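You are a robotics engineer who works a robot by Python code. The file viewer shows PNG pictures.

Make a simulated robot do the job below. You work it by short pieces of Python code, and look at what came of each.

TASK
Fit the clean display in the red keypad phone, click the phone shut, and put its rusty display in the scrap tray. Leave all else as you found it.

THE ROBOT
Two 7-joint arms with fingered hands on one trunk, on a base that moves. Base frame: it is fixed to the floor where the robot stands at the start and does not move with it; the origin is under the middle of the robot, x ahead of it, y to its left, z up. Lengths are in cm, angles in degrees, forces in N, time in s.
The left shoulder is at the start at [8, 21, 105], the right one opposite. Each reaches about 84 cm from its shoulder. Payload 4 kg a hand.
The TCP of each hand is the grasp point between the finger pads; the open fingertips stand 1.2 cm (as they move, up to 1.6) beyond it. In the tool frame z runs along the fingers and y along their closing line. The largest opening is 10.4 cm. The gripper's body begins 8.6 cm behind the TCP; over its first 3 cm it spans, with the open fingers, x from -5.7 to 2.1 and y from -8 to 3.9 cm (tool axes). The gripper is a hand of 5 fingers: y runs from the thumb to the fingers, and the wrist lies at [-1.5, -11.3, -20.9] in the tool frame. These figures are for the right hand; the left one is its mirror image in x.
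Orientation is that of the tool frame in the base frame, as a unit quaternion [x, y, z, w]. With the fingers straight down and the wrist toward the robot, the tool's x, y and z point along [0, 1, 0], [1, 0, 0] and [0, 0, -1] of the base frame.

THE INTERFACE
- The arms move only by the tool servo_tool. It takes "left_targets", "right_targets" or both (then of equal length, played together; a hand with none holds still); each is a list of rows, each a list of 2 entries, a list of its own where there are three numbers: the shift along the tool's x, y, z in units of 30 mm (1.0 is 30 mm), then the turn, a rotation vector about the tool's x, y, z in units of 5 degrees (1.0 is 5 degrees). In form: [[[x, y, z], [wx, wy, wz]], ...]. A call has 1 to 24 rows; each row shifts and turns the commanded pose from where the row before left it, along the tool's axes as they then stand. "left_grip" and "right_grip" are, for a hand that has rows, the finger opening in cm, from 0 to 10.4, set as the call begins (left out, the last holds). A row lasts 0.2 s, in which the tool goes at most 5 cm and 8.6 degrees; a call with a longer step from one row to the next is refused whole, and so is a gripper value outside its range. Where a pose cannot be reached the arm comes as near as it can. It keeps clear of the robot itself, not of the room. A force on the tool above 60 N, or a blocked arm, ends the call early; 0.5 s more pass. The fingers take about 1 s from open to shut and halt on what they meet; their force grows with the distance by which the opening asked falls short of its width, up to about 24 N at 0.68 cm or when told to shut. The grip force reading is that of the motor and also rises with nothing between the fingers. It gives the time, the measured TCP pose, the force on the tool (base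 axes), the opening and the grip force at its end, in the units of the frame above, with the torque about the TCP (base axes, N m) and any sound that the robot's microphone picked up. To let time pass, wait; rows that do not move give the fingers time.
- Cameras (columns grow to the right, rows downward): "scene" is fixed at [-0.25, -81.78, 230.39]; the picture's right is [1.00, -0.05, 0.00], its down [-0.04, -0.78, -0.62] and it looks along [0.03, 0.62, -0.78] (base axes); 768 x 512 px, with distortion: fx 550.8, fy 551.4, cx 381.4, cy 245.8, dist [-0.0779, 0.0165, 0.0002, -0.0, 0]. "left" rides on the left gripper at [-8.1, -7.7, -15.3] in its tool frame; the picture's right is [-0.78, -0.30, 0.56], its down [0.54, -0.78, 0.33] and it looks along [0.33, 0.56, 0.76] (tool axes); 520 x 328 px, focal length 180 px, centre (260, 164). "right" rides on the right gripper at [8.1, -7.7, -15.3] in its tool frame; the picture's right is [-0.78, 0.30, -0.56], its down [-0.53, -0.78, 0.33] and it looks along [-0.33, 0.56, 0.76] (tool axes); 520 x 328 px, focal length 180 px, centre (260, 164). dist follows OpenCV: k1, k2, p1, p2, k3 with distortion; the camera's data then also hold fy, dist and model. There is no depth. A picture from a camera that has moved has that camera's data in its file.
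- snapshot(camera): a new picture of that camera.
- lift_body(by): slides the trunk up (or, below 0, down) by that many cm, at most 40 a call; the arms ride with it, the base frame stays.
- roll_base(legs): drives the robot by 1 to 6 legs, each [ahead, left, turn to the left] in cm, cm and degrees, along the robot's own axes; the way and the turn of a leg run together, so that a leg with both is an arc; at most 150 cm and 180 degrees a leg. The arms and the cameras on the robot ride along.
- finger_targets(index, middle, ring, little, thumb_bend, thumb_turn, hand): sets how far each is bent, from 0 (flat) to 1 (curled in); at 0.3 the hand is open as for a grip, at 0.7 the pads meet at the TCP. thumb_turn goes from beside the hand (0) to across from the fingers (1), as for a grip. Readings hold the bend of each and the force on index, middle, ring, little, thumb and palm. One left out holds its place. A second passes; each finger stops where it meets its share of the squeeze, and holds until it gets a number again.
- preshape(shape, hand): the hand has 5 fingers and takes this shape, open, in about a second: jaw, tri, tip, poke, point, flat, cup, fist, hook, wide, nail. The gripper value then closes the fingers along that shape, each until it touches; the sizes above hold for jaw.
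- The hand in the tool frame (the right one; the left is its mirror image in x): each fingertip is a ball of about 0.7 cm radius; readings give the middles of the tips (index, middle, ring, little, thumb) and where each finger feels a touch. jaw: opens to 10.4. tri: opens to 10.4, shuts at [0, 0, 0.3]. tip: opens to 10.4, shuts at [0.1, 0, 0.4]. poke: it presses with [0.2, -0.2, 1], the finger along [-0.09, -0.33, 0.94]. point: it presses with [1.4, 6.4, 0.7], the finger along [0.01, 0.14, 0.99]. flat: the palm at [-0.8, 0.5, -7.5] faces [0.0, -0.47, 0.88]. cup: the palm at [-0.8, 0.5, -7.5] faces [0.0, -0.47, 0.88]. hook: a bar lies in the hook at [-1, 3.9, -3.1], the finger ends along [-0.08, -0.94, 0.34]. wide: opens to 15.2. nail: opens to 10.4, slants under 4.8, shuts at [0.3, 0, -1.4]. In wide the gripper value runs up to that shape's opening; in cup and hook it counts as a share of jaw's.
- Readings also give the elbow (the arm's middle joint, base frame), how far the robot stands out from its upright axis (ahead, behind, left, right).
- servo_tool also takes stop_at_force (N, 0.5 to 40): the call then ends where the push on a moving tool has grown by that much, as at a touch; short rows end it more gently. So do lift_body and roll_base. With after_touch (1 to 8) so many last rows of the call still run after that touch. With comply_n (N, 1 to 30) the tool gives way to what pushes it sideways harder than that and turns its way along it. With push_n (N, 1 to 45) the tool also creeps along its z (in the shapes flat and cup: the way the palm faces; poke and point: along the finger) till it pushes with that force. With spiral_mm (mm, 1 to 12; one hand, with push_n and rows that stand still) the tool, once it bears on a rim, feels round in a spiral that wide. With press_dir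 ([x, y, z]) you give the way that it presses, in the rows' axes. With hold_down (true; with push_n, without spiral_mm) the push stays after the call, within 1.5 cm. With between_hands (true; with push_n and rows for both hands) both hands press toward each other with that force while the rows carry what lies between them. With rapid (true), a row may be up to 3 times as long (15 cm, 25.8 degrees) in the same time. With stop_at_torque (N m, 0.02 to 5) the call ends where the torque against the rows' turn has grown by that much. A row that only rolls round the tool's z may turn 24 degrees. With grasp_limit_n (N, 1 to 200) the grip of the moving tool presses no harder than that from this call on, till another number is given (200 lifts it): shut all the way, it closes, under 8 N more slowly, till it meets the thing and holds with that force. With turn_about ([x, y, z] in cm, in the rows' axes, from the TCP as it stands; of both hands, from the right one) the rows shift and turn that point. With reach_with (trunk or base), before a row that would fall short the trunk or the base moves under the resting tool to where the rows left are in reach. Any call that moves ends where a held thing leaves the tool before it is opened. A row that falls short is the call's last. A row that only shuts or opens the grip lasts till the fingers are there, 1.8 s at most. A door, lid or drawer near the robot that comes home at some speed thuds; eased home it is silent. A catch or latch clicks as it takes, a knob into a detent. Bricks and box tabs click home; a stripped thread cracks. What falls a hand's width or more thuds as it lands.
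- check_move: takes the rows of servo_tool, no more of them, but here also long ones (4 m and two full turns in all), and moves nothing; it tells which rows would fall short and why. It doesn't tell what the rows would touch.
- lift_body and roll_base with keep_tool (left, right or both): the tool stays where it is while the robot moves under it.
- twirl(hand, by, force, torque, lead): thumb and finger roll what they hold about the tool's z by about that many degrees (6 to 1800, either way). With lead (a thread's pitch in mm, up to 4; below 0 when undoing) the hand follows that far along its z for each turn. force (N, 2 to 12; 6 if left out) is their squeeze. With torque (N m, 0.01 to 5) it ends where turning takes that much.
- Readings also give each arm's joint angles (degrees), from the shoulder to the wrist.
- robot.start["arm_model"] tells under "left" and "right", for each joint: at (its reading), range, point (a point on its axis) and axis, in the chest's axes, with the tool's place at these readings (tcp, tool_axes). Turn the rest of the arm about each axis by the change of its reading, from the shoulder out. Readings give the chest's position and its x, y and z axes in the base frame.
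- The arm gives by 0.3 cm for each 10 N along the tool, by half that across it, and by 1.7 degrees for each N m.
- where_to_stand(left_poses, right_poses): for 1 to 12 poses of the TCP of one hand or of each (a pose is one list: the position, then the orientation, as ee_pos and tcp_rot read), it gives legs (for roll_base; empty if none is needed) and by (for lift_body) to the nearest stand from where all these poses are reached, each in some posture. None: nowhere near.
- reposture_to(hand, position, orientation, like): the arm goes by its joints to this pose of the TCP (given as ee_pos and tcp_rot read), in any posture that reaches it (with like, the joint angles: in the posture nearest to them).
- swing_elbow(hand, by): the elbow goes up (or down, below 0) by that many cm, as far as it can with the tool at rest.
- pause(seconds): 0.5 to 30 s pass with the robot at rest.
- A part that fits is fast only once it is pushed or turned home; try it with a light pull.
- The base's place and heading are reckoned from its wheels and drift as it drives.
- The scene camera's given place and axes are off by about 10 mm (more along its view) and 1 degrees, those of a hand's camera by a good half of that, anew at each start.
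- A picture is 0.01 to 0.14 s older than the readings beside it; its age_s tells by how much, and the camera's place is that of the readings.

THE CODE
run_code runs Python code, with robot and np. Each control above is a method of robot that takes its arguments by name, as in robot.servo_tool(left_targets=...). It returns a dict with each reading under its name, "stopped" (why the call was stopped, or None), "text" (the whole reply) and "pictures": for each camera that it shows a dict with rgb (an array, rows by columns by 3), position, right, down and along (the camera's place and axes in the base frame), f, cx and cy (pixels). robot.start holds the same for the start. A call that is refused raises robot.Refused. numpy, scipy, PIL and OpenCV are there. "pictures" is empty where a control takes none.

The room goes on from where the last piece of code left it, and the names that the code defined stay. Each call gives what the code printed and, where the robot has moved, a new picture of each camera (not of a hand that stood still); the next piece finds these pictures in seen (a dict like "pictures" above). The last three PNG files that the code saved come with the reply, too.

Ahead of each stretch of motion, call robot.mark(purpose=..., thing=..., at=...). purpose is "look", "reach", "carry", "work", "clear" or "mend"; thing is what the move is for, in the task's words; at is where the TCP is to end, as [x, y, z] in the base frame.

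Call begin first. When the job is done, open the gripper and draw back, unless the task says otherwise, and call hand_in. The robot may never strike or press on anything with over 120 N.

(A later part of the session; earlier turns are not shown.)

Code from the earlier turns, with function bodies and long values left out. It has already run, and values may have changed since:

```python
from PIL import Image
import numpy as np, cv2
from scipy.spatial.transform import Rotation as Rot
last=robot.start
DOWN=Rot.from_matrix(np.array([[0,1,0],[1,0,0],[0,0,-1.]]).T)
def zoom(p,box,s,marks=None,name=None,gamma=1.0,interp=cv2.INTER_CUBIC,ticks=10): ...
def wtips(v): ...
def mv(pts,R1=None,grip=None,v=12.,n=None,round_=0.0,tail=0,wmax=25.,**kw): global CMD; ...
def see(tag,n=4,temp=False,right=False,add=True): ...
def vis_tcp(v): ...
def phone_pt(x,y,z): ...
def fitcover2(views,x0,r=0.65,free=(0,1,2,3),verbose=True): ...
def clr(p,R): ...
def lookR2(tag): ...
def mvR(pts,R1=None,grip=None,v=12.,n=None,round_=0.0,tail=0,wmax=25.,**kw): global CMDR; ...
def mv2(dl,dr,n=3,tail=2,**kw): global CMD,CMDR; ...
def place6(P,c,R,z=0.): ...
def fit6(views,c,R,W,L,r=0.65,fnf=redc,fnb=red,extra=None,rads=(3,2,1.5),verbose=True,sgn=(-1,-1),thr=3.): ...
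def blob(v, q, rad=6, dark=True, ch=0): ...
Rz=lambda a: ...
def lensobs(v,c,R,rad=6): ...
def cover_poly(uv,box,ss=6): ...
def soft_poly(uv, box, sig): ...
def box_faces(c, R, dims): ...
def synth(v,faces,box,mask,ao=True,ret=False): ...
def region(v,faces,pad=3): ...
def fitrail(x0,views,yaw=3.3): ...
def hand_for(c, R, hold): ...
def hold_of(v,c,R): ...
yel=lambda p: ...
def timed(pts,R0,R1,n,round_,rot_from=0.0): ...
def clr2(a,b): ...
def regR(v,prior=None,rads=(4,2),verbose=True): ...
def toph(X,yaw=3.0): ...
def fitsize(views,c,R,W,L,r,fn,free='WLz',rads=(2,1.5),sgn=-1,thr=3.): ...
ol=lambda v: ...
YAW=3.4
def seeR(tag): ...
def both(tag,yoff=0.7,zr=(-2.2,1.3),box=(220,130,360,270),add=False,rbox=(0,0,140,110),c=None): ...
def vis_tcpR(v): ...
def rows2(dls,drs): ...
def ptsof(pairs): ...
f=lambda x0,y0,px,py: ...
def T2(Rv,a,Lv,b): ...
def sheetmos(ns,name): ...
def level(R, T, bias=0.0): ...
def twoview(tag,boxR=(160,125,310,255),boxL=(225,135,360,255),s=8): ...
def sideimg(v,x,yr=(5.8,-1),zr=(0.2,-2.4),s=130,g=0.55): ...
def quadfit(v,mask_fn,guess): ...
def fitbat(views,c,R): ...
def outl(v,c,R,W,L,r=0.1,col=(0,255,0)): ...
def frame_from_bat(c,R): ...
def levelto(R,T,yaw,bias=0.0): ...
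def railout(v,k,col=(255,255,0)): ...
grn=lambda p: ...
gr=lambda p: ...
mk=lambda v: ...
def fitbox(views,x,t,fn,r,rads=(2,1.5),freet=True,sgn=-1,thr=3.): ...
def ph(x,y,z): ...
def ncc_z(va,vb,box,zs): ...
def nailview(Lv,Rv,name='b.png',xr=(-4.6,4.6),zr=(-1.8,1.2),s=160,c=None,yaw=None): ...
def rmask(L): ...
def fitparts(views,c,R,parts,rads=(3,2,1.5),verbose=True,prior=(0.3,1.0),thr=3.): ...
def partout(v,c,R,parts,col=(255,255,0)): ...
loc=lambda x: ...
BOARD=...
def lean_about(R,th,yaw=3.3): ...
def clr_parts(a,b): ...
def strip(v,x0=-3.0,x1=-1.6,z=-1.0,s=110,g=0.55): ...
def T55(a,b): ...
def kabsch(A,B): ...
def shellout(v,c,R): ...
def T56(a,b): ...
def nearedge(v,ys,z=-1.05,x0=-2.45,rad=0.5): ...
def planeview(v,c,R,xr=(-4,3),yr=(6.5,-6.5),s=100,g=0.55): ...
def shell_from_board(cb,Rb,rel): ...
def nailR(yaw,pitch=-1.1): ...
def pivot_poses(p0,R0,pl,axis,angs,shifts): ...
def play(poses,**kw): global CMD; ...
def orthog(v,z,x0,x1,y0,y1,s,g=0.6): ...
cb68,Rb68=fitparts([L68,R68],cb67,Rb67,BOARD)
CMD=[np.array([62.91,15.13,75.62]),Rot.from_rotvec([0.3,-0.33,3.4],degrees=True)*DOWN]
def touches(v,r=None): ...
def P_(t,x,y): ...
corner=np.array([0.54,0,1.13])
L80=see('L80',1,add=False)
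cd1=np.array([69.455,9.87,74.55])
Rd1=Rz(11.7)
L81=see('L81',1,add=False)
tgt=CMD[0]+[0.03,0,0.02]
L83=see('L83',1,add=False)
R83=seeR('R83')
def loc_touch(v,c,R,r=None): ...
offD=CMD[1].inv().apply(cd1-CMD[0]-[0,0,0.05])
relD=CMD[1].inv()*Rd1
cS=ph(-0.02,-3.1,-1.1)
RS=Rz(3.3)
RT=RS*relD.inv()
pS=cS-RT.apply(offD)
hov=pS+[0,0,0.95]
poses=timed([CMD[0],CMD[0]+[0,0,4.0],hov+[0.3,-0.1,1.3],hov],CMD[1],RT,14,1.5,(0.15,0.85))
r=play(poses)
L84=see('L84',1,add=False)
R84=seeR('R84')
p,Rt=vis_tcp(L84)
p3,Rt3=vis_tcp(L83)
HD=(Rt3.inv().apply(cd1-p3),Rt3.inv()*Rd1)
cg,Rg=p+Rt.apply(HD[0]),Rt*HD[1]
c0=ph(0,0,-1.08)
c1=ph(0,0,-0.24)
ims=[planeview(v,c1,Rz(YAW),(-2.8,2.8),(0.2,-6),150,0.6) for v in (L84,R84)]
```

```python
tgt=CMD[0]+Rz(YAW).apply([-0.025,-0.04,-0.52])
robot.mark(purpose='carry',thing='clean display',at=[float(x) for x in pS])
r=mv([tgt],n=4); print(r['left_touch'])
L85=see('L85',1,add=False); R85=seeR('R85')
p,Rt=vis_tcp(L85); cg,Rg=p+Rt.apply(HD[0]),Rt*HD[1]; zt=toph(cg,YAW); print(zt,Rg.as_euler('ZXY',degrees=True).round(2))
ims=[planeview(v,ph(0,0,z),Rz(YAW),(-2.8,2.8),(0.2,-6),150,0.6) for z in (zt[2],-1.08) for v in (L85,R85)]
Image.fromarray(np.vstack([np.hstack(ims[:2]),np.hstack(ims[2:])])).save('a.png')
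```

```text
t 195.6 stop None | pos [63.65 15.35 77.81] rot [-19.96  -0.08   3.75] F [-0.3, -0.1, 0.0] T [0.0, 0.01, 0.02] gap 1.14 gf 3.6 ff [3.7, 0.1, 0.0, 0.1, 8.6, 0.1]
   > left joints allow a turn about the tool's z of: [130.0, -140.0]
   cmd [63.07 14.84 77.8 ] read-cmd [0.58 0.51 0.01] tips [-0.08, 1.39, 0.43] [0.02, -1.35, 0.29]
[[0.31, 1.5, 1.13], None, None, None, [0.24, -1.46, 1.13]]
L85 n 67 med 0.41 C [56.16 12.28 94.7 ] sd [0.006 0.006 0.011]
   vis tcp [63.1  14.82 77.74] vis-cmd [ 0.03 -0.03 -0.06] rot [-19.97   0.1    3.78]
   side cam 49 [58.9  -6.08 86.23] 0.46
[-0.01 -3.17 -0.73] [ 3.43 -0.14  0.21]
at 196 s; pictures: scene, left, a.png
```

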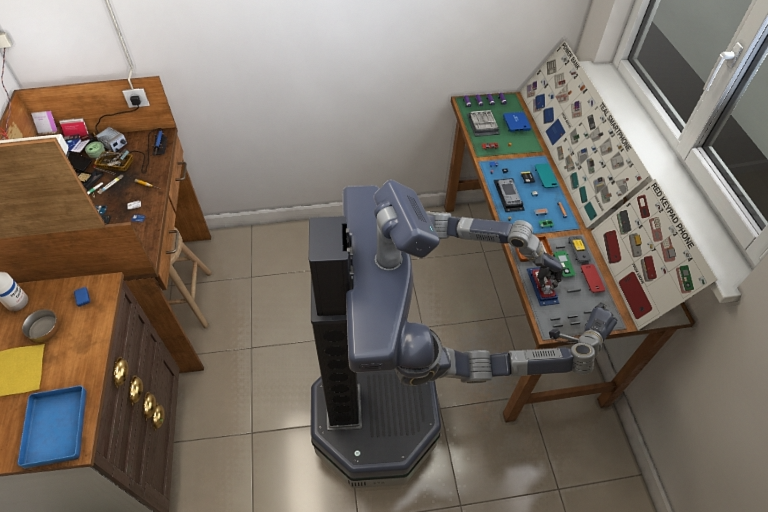

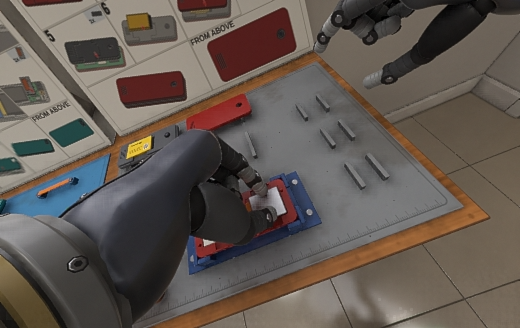

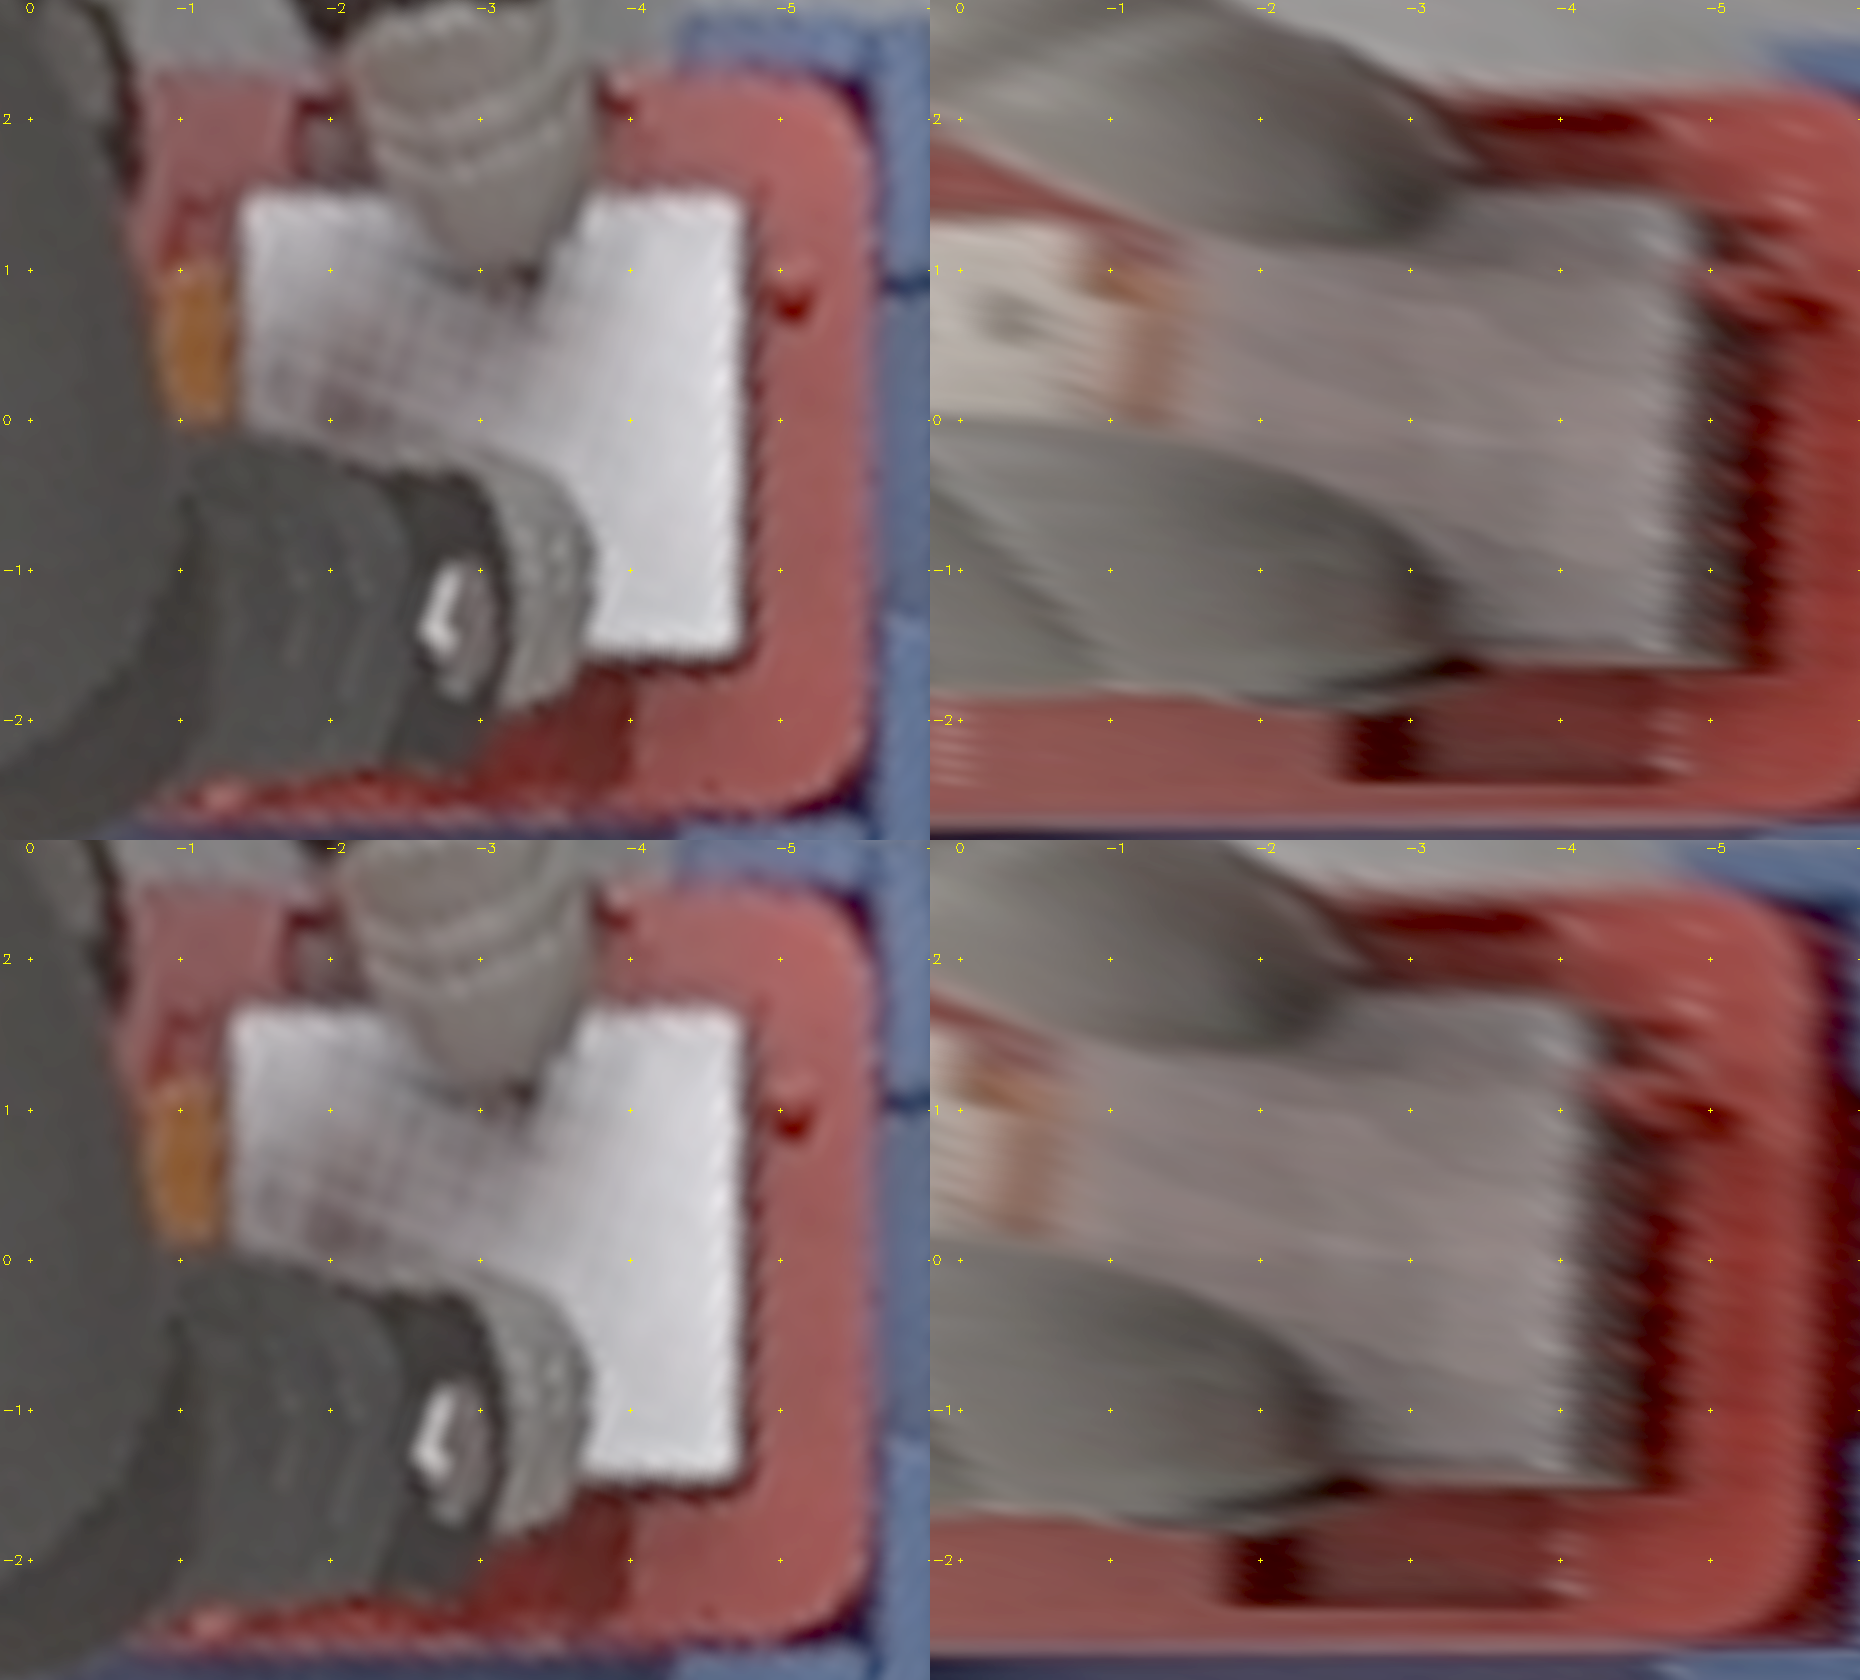

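```python
tgt=CMD[0]+Rz(YAW).apply([0.01,-0.02,-0.5])
robot.mark(purpose='carry',thing='clean display',at=[float(x) for x in tgt])
r=mv([tgt],n=4); print(r['left_touch'])
L86=see('L86',1,add=False); R86=seeR('R86')
p,Rt=vis_tcp(L86); cg,Rg=p+Rt.apply(HD[0]),Rt*HD[1]; zt=toph(cg,YAW); print(zt,Rg.as_euler('ZXY',degrees=True).round(2))
ims=[planeview(v,ph(0,0,-1.08),Rz(YAW),(-2.8,2.8),(0.2,-6),150,0.6) for v in (L86,R86)]
Image.fromarray(np.hstack(ims)).save('a.png')
zoom(R86,(15,35,125,125),10,None,'b.png',0.6)
```

```text
t 196.5 stop None | pos [63.6  15.33 77.42] rot [-19.96  -0.24   3.75] F [0.9, 0.0, 0.3] T [0.03, -0.01, 0.02] gap 1.15 gf 4.2 ff [3.9, 0.0, 0.1, 0.0, 9.2, 0.0]
   > left joints allow a turn about the tool's z of: [130.0, -140.0]
   cmd [63.08 14.82 77.3 ] read-cmd [0.52 0.51 0.12] tips [-0.08, 1.39, 0.43] [-0.01, -1.35, 0.31]
[[0.45, 1.46, 1.16], None, None, None, [0.22, -1.46, 1.12]]
L86 n 65 med 0.43 C [56.15 12.26 94.33] sd [0.006 0.006 0.01 ]
   vis tcp [63.11 14.79 77.37] vis-cmd [ 0.03 -0.04  0.07] rot [-20.     0.03   3.76]
   side cam 49 [58.9  -6.08 86.22] 0.56
[ 0.   -3.19 -1.1 ] [ 3.43 -0.18  0.14]
at 196 s; pictures: scene, left, a.png, b.png
```

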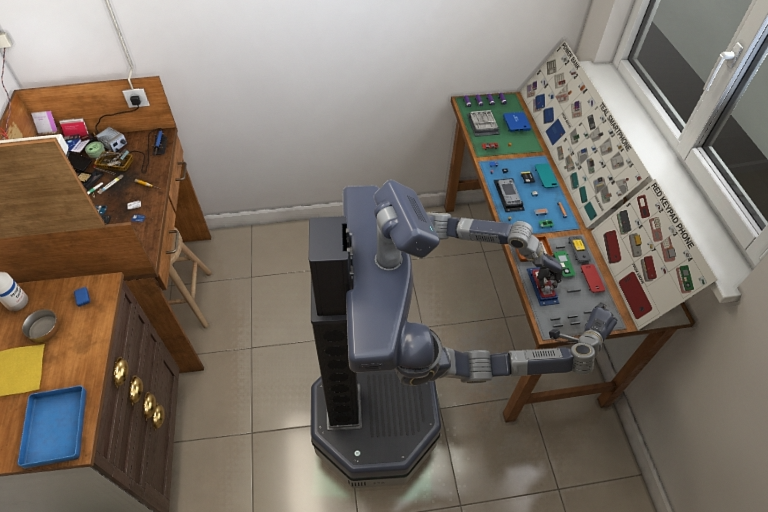

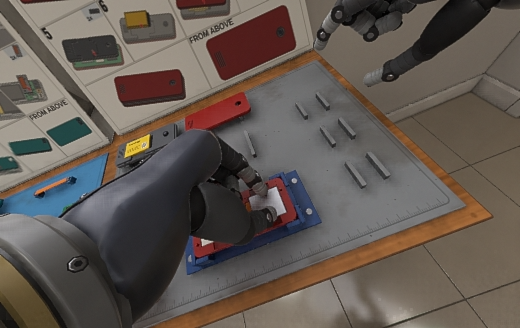

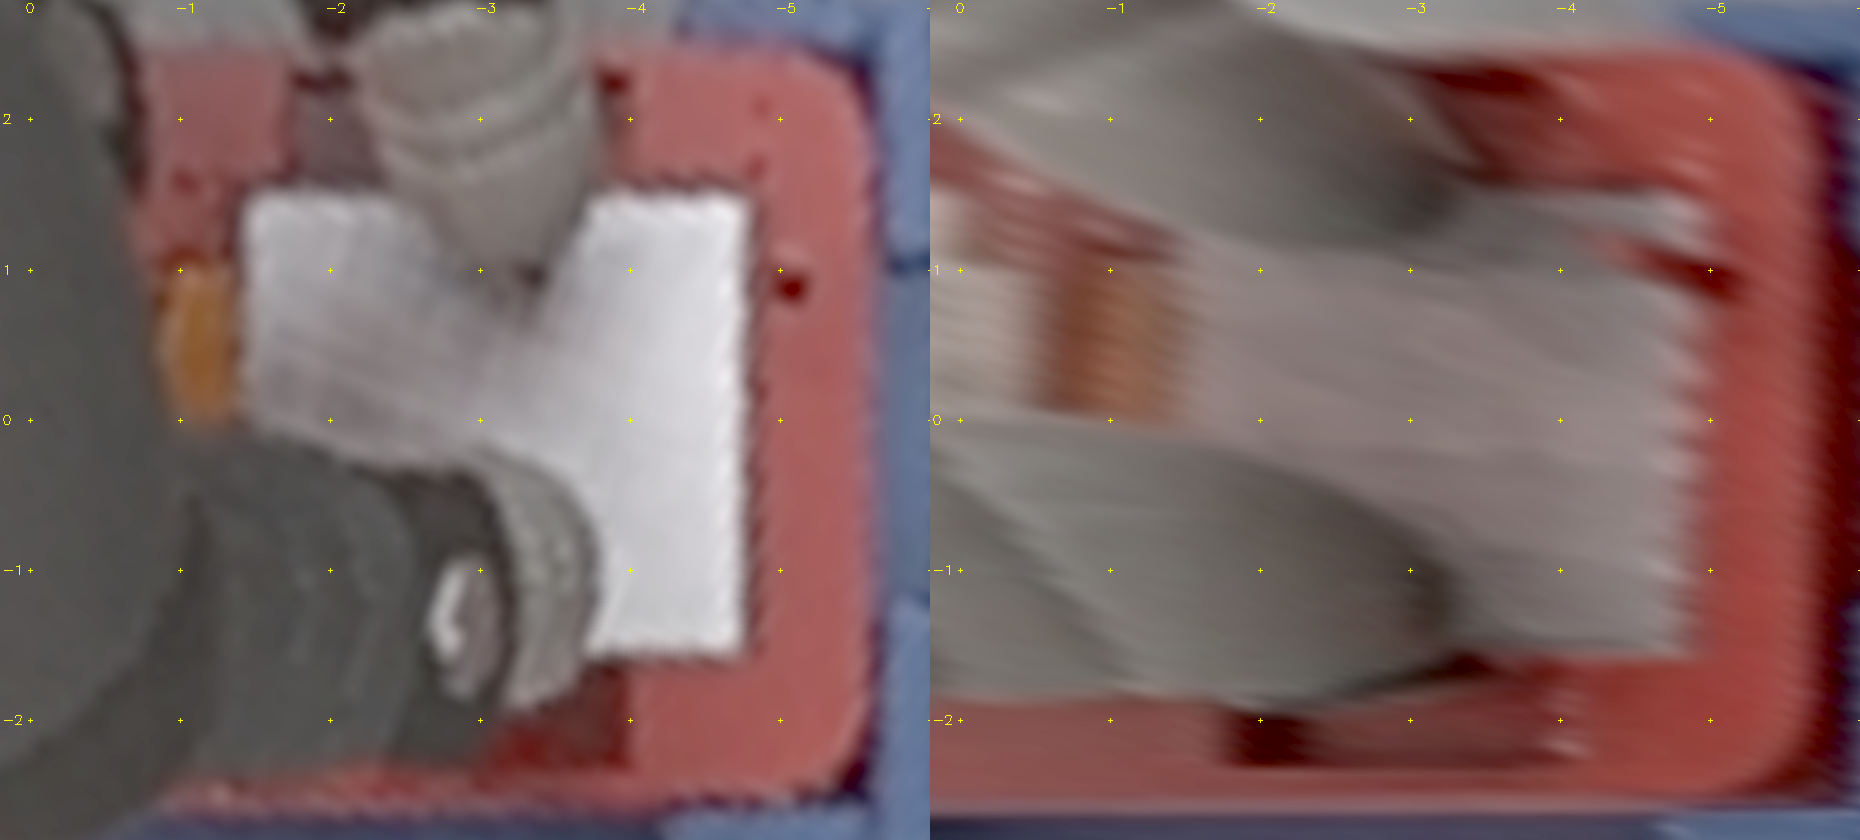

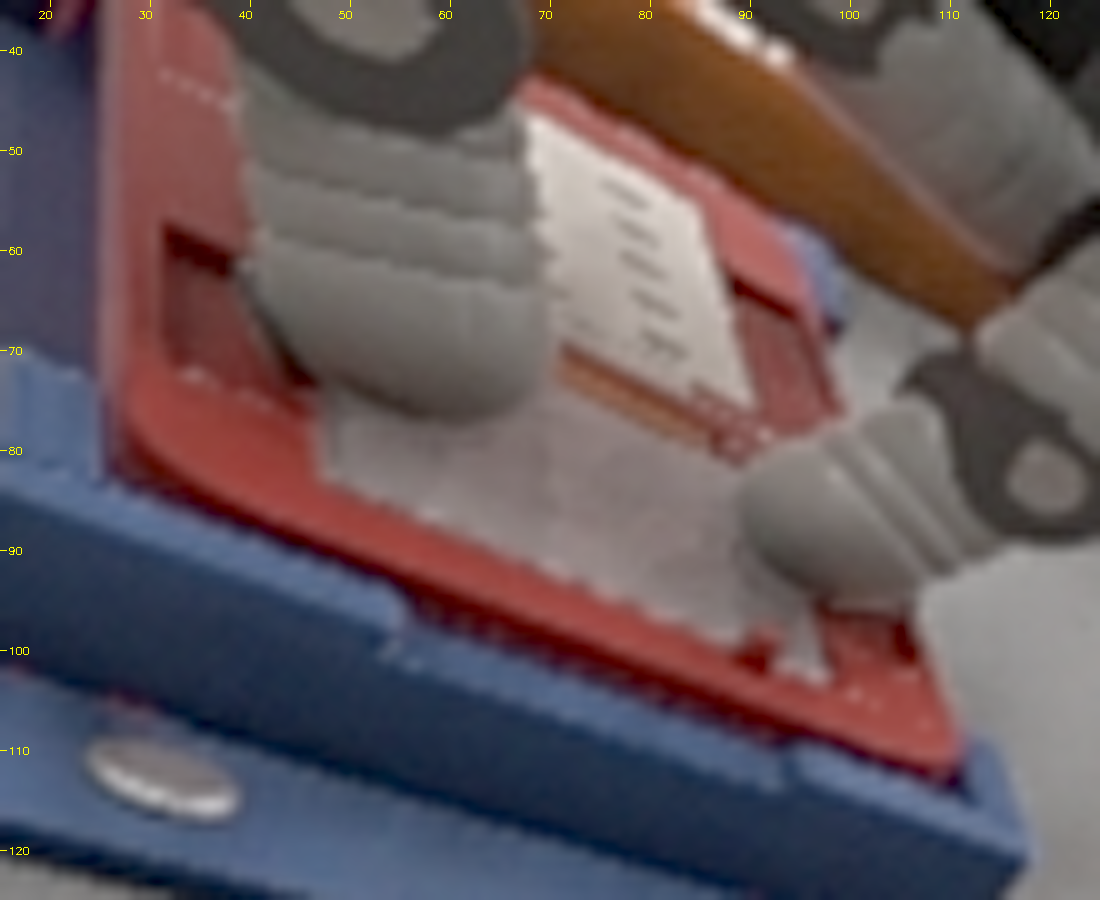

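```python
robot.mark(purpose='work',thing='clean display',at=[float(x) for x in CMD[0]+[0,0,-0.25]])
r=mv([CMD[0]+[0,0,-0.25]],n=2)
robot.mark(purpose='clear',thing='clean display',at=[float(x) for x in CMD[0]+[0,0,1.2]])
r=mv([CMD[0]+[0,0,0.25]],grip=2.0,n=2,tail=1)
r=mv([CMD[0]+[0,0,1.1]],n=3)
RT=Rz(3.9)*Rot.from_euler('x',-20,degrees=True)*Rot.from_euler('y',0.3,degrees=True)*DOWN
Rb=Rz(3.9); cb=np.array([72.71,25.82,75.38])
pG=cb+Rb.apply([0,0.15,-0.22])-RT.apply(corner); print(pG.round(2))
hov=pG+[-0.1,0.1,0.75]
robot.mark(purpose='reach',thing='circuit board of the red keypad phone',at=[float(x) for x in pG])
r=mv([CMD[0]+[0.8,0.8,1.2],hov+[-0.8,-0.8,2.2],hov],RT,grip=3.3,n=11,round_=2.0)
L87=see('L87',1,add=False); R87=seeR('R87')
cb87,Rb87=fitparts([L87,R87],cb68,Rb68,BOARD)
print(Rb87.inv().apply(wtips(L87)[[0,4]]-cb87).round(2))
zoom(L87,(205,135,345,265),8,partout(L87,cb87,Rb87,BOARD),'b.png',0.6)
ims=[planeview(v,ph(0,0,-1.08),Rz(YAW),(-2.8,2.8),(6,-6),110,0.6) for v in (L87,R87)]
Image.fromarray(np.vstack(ims)).save('a.png')
```

```text
t 197.3 stop None | pos [63.63 15.34 77.37] rot [-19.96  -0.41   3.75] F [-0.1, 0.8, 4.5] T [0.0, -0.04, -0.04] gap 1.18 gf 8.0 ff [9.4, 0.1, 0.0, 0.1, 13.6, 0.0]
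   > left joints allow a turn about the tool's z of: [130.0, -140.0]
   cmd [63.08 14.82 77.05] read-cmd [0.55 0.52 0.32] tips [-0.08, 1.39, 0.43] [-0.01, -1.35, 0.31]
t 198.4 stop None | pos [63.68 15.33 77.27] rot [-19.96  -0.08   3.91] F [0.1, 0.1, 2.7] T [-0.01, 0.01, 0.03] gap 1.99 gf 0.0 ff [1.5, 0.0, 0.0, 0.0, 1.5, 0.0]
   > left joints allow a turn about the tool's z of: [130.0, -140.0]
   cmd [63.08 14.82 77.3 ] read-cmd [ 0.6   0.51 -0.03] tips [-0.05, 1.8, 0.26] [-0.05, -1.94, 0.33]
t 199.3 stop None | pos [63.53 15.22 78.41] rot [-19.96  -0.08   3.91] F [0.6, 0.3, -0.8] T [-0.03, -0.01, 0.02] gap 1.86 gf 0.1 ff [0.1, 0.1, 0.0, 0.1, 0.0, 0.0]
   > left joints allow a turn about the tool's z of: [130.0, -140.0]
   cmd [63.08 14.82 78.4 ] read-cmd [0.45 0.4  0.01] tips [-0.06, 1.7, 0.39] [-0.03, -1.78, 0.34]
[72.71 25.85 76.41]
t 202.7 stop None | pos [73.2  26.54 77.24] rot [-19.96  -0.08   3.91] F [-0.4, 0.0, -0.4] T [0.02, 0.0, 0.0] gap 3.14 gf 0.1 ff [0.1, 0.0, 0.1, 0.0, 0.0, 0.0]
   > left joints allow a turn about the tool's z of: [60.0, -90.0]
   cmd [72.61 25.95 77.16] read-cmd [0.59 0.59 0.08] tips [0.03, 2.44, 0.42] [0.02, -2.5, 0.2]
L87 n 31 med 0.54 C [65.77 23.31 94.19] sd [0.015 0.018 0.018]
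   vis tcp [72.76 25.81 77.24] vis-cmd [ 0.15 -0.14  0.09] rot [-20.06  -0.04   3.6 ]
   side cam 48 [58.9  -6.06 86.23] 0.43
   parts [72.72 25.87 75.4 ] ph [10.41  7.48 -2.03] yaw/tilt/roll [ 3.76  0.24 -0.66] med 0.11 380
[[ 2.49 -0.19  1.39]
 [-2.44 -0.1   1.7 ]]
at 203 s; pictures: scene, left, b.png, a.png
```

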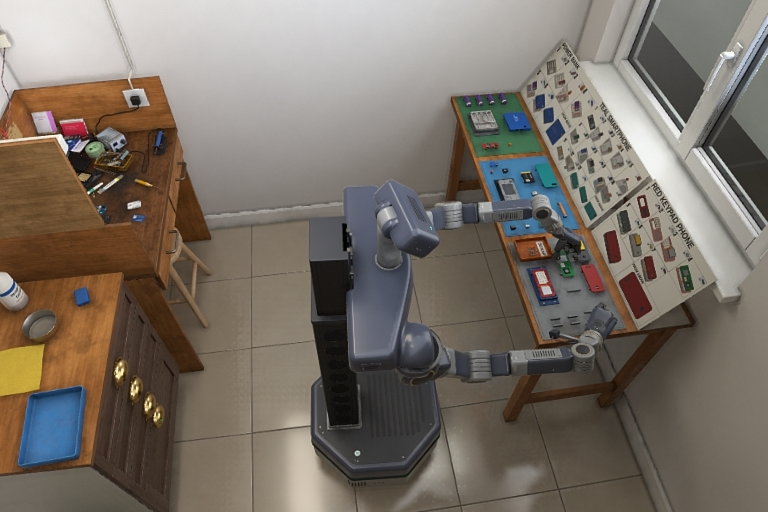

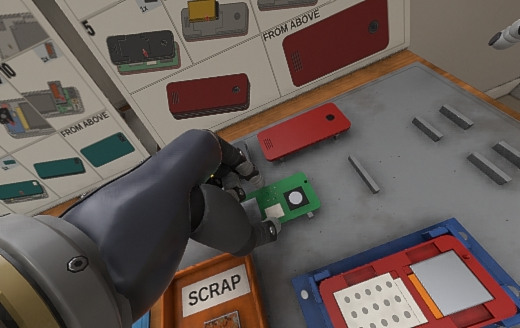

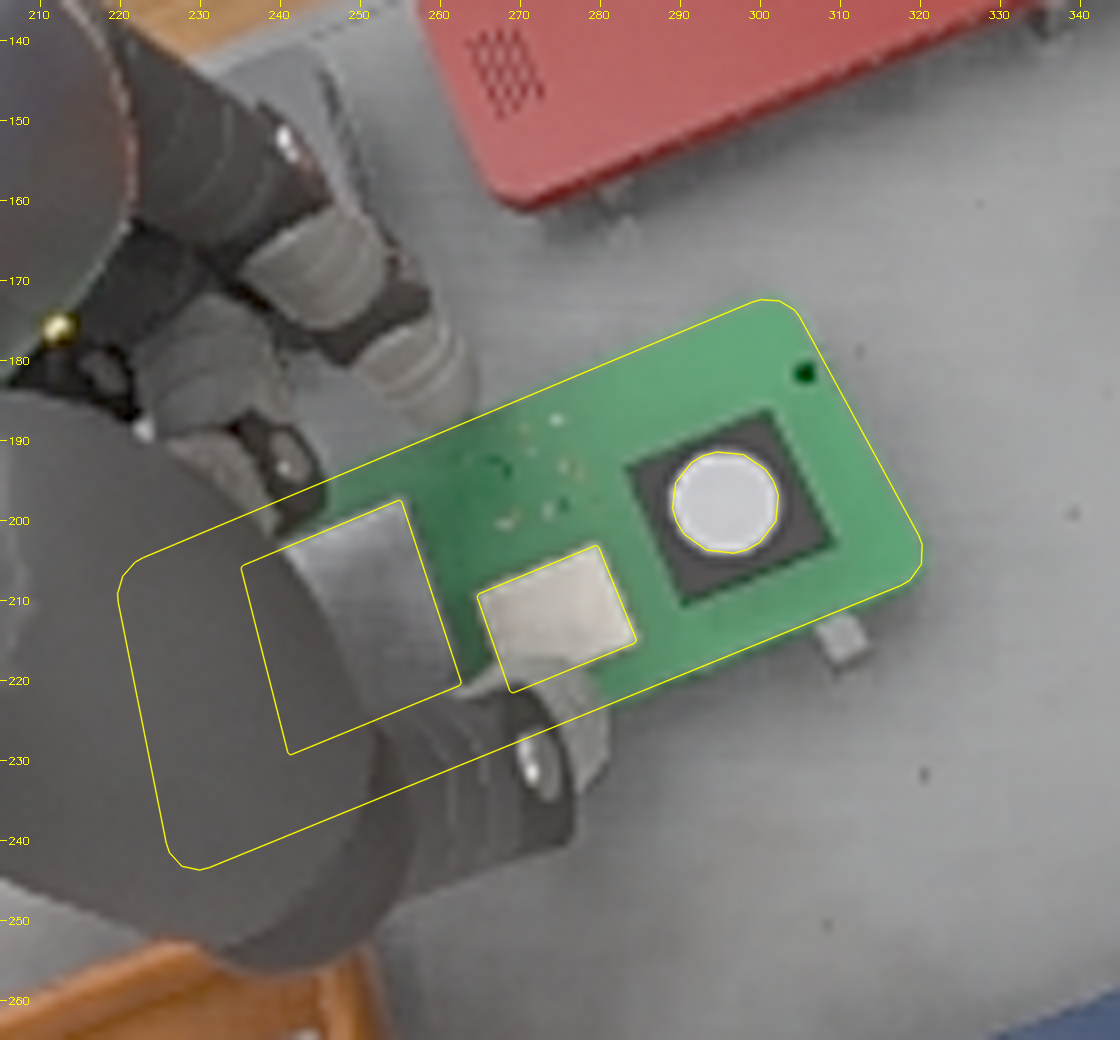

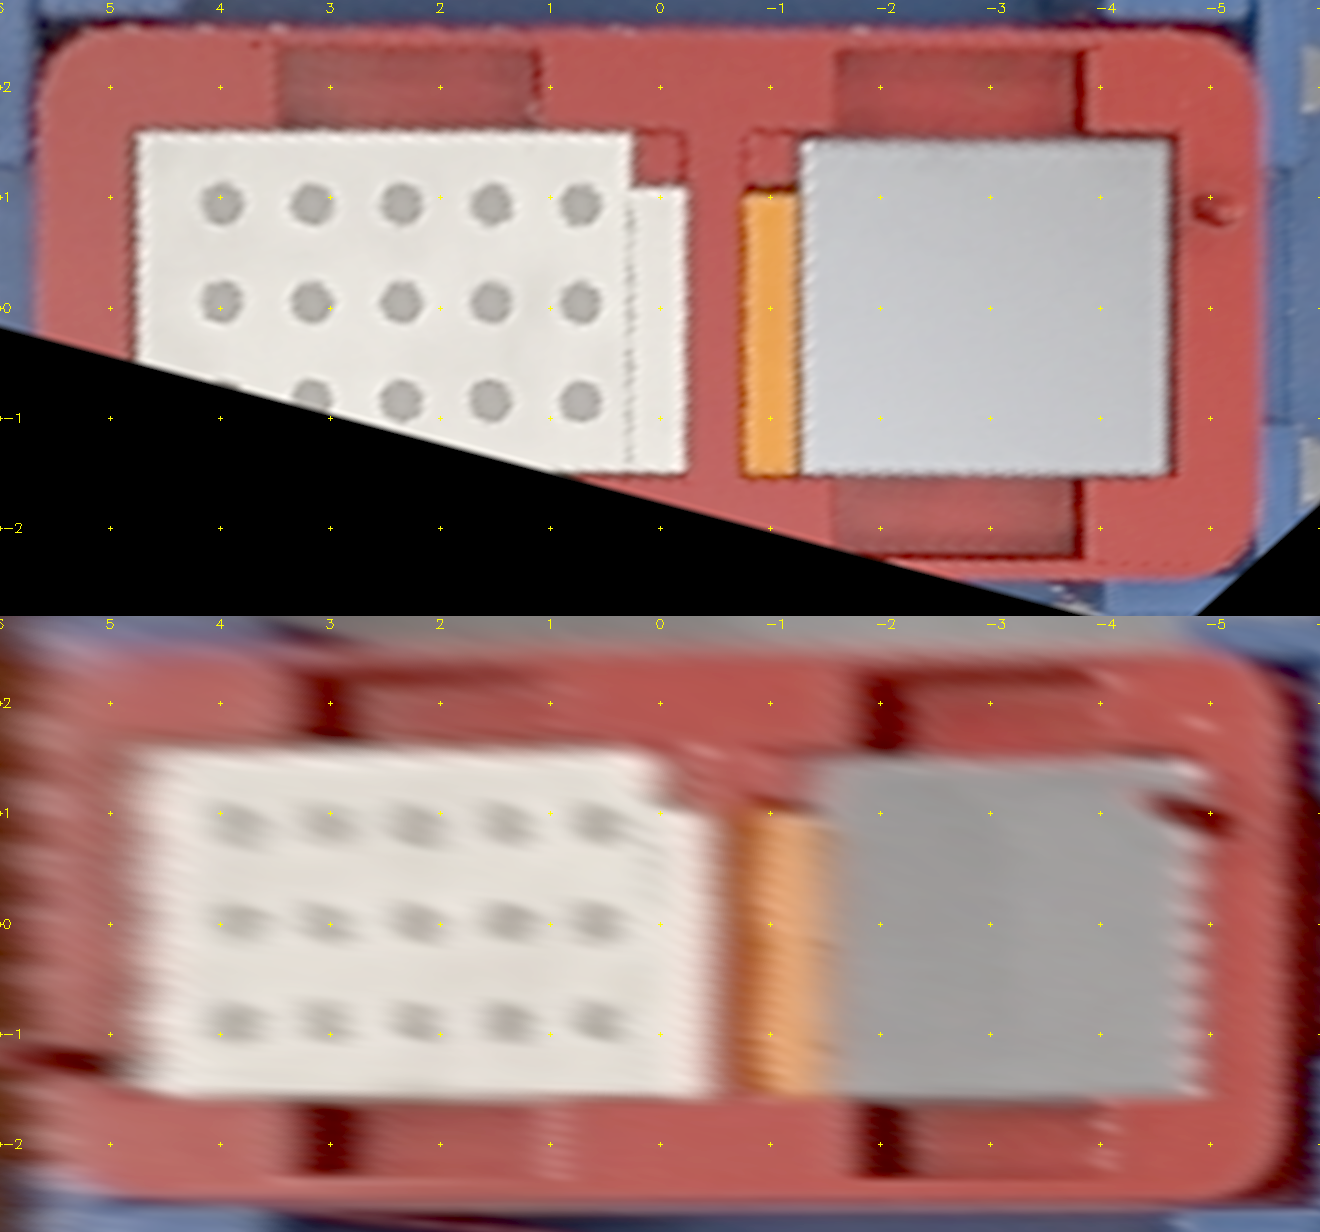

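```python
RT=Rot.from_rotvec(np.radians(-0.6)*Rb.apply([0,1,0]))*Rz(0.15)*CMD[1]
tgt=CMD[0]+Rb.apply([-0.02,0.08,-0.78])
robot.mark(purpose='reach',thing='circuit board of the red keypad phone',at=[float(x) for x in tgt])
r=mv([CMD[0]+Rb.apply([-0.02,0.08,-0.3]),tgt],RT,n=5,round_=0.2); print(r['left_touch'])
L88=see('L88',1,add=False); R88=seeR('R88')
cb88,Rb88=fitparts([L88,R88],cb87,Rb87,BOARD)
print(Rb88.inv().apply(wtips(L88)[[0,4]]-cb88).round(2),loc_touch(L88,cb88,Rb88))
zoom(R88,(100,50,200,130),11,None,'a.png',0.6)
```

```text
t 203.9 stop None | pos [73.13 26.52 76.45] rot [-19.46  -0.73   4.15] F [0.5, 0.0, -0.4] T [0.0, 0.01, 0.01] gap 3.14 gf 0.1 ff [0.0, 0.0, 0.0, 0.1, 0.0, 0.0]
   > left joints allow a turn about the tool's z of: [60.0, -90.0]
   cmd [72.59 26.03 76.38] read-cmd [0.54 0.49 0.07] tips [0.03, 2.44, 0.42] [0.02, -2.5, 0.2]
Traceback (most recent call last):
  File "code164", line 4, in <module>
    r=mv([CMD[0]+Rb.apply([-0.02,0.08,-0.3]),tgt],RT,n=5,round_=0.2); print(r['left_touch'])
                                                                            ~^^^^^^^^^^^^^^
KeyError: 'left_touch'
at 204 s; pictures: scene, left
```

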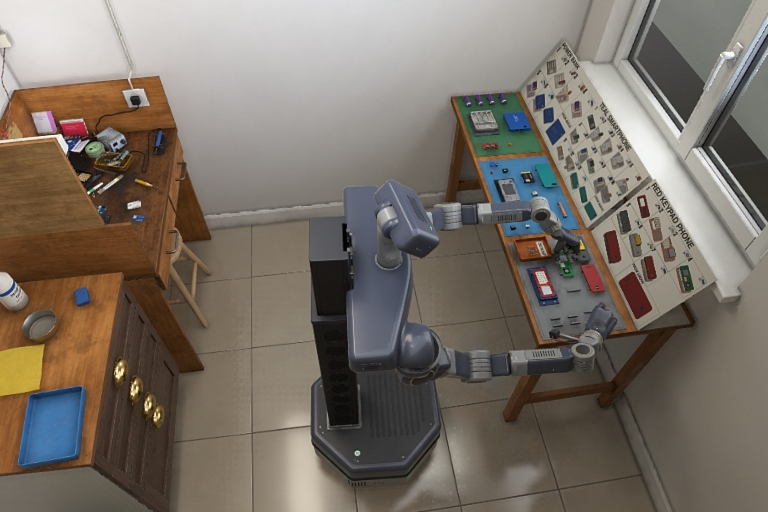

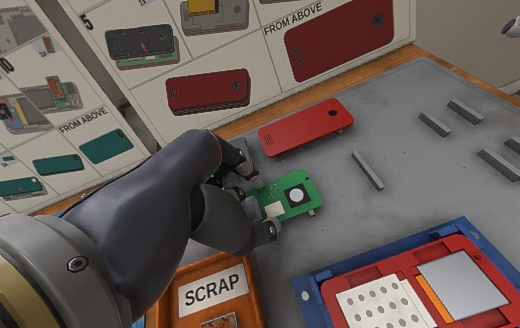

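```python
def loc_touch(v,c,R,r=None):
    r=r or last; T=r.get('left_touch') or [None]*5; p,Rt=vis_tcp(v); return [None if t is None else R.inv().apply(p+Rt.apply(t)-c).round(2).tolist() for t in (T[0],T[4])]
L88=see('L88',1,add=False); R88=seeR('R88')
cb88,Rb88=fitparts([L88,R88],cb87,Rb87,BOARD)
print(Rb88.inv().apply(wtips(L88)[[0,4]]-cb88).round(2),(wtips(L88)[[0,4]]-cb88).round(2))
nailview(L88,R88,'a.png',xr=(-4.6,4.6),zr=(-2,3),s=130,c=cb88,yaw=3.8)
```

```text
L88 n 24 med 0.45 C [65.63 23.27 93.29] sd [0.018 0.02  0.024]
   vis tcp [72.79 25.94 76.43] vis-cmd [ 0.2  -0.09  0.06] rot [-19.68  -0.76   3.99]
   side cam 48 [58.9  -6.06 86.22] 0.45
   parts [72.73 25.85 75.41] ph [10.42  7.46 -2.02] yaw/tilt/roll [ 3.76  0.5  -0.85] med 0.11 372
[[ 2.51 -0.01  0.58]
 [-2.42  0.03  0.86]] [[ 2.5   0.15  0.62]
 [-2.43 -0.14  0.83]]
   balls [[2.51, -0.02, 0.62], [-2.44, 0.02, 0.83]]
at 204 s; pictures: a.png
```

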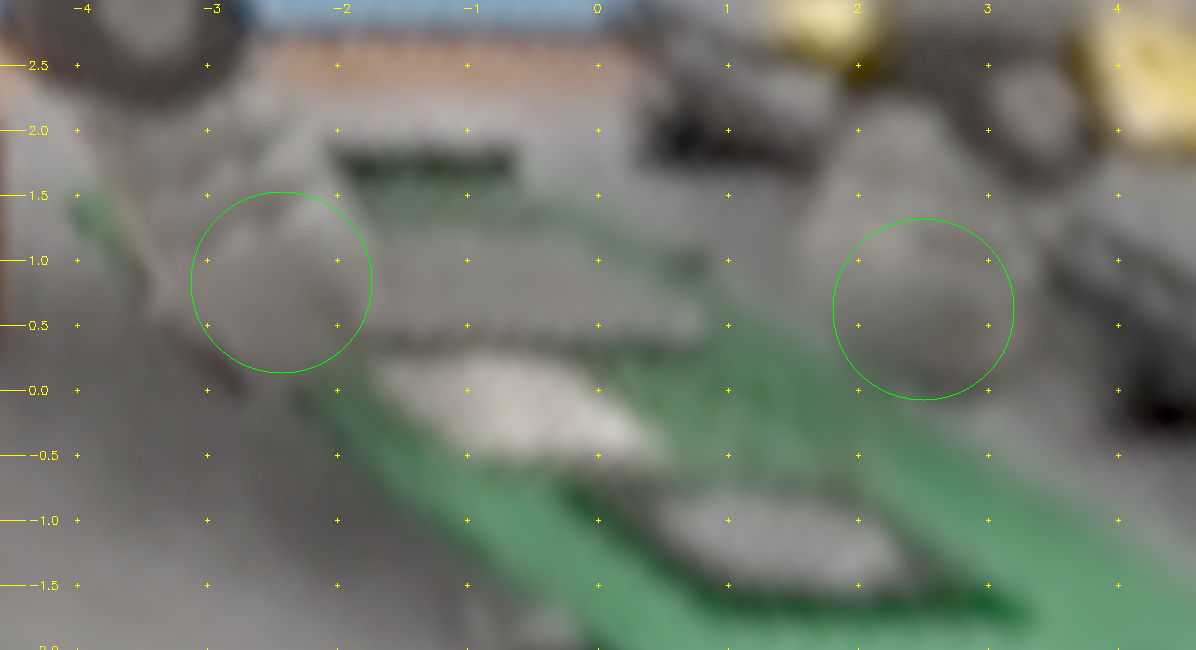

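```python
RT=Rot.from_rotvec(np.radians(-0.8)*Rb.apply([0,1,0]))*CMD[1]
tgt=CMD[0]+Rb.apply([-0.04,-0.03,0])
robot.mark(purpose='reach',thing='circuit board of the red keypad phone',at=[float(x) for x in tgt])
r=mv([tgt],RT,grip=1.7,n=2,tail=5,grasp_limit_n=8)
L89=see('L89',1,add=False); R89=seeR('R89')
cb89,Rb89=fitparts([L89,R89],cb88,Rb88,BOARD)
print(Rb89.inv().apply(wtips(L89)[[0,4]]-cb89).round(2),loc_touch(L89,cb89,Rb89))
nailview(L89,R89,'a.png',xr=(-4.6,4.6),zr=(-2,3),s=130,c=cb89,yaw=3.8)
zoom(L89,(205,135,345,265),8,partout(L89,cb89,Rb89,BOARD),'b.png',0.6)
```

```text
t 205.8 stop None | pos [73.06 26.6  76.49] rot [-19.8   -1.55   4.07] F [-0.1, -0.1, 0.1] T [0.02, -0.02, 0.02] gap 2.48 gf 7.8 ff [7.5, 0.1, 0.0, 0.1, 7.4, 0.0]
   > left joints allow a turn about the tool's z of: [60.0, -90.0]
   cmd [72.55 26.   76.38] read-cmd [0.51 0.6  0.11] tips [-0.02, 2.11, 0.39] [0.05, -2.29, 0.22]
L89 n 26 med 0.33 C [65.29 23.27 93.13] sd [0.016 0.018 0.022]
   vis tcp [72.69 25.9  76.37] vis-cmd [ 0.14 -0.1  -0.  ] rot [-19.86  -1.6    3.83]
   side cam 48 [58.9  -6.06 86.23] 0.47
   parts [72.34 25.81 75.44] ph [10.03  7.44 -1.99] yaw/tilt/roll [ 3.62  0.2  -0.33] med 0.09 356
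[[ 2.48 -0.07  0.59]
 [-1.92  0.02  0.68]] [[2.43, 0.21, -0.26], [-2.02, -0.06, -0.39]]
   balls [[2.48, -0.08, 0.61], [-1.92, 0.03, 0.67]]
at 206 s; pictures: scene, left, a.png, b.png
```

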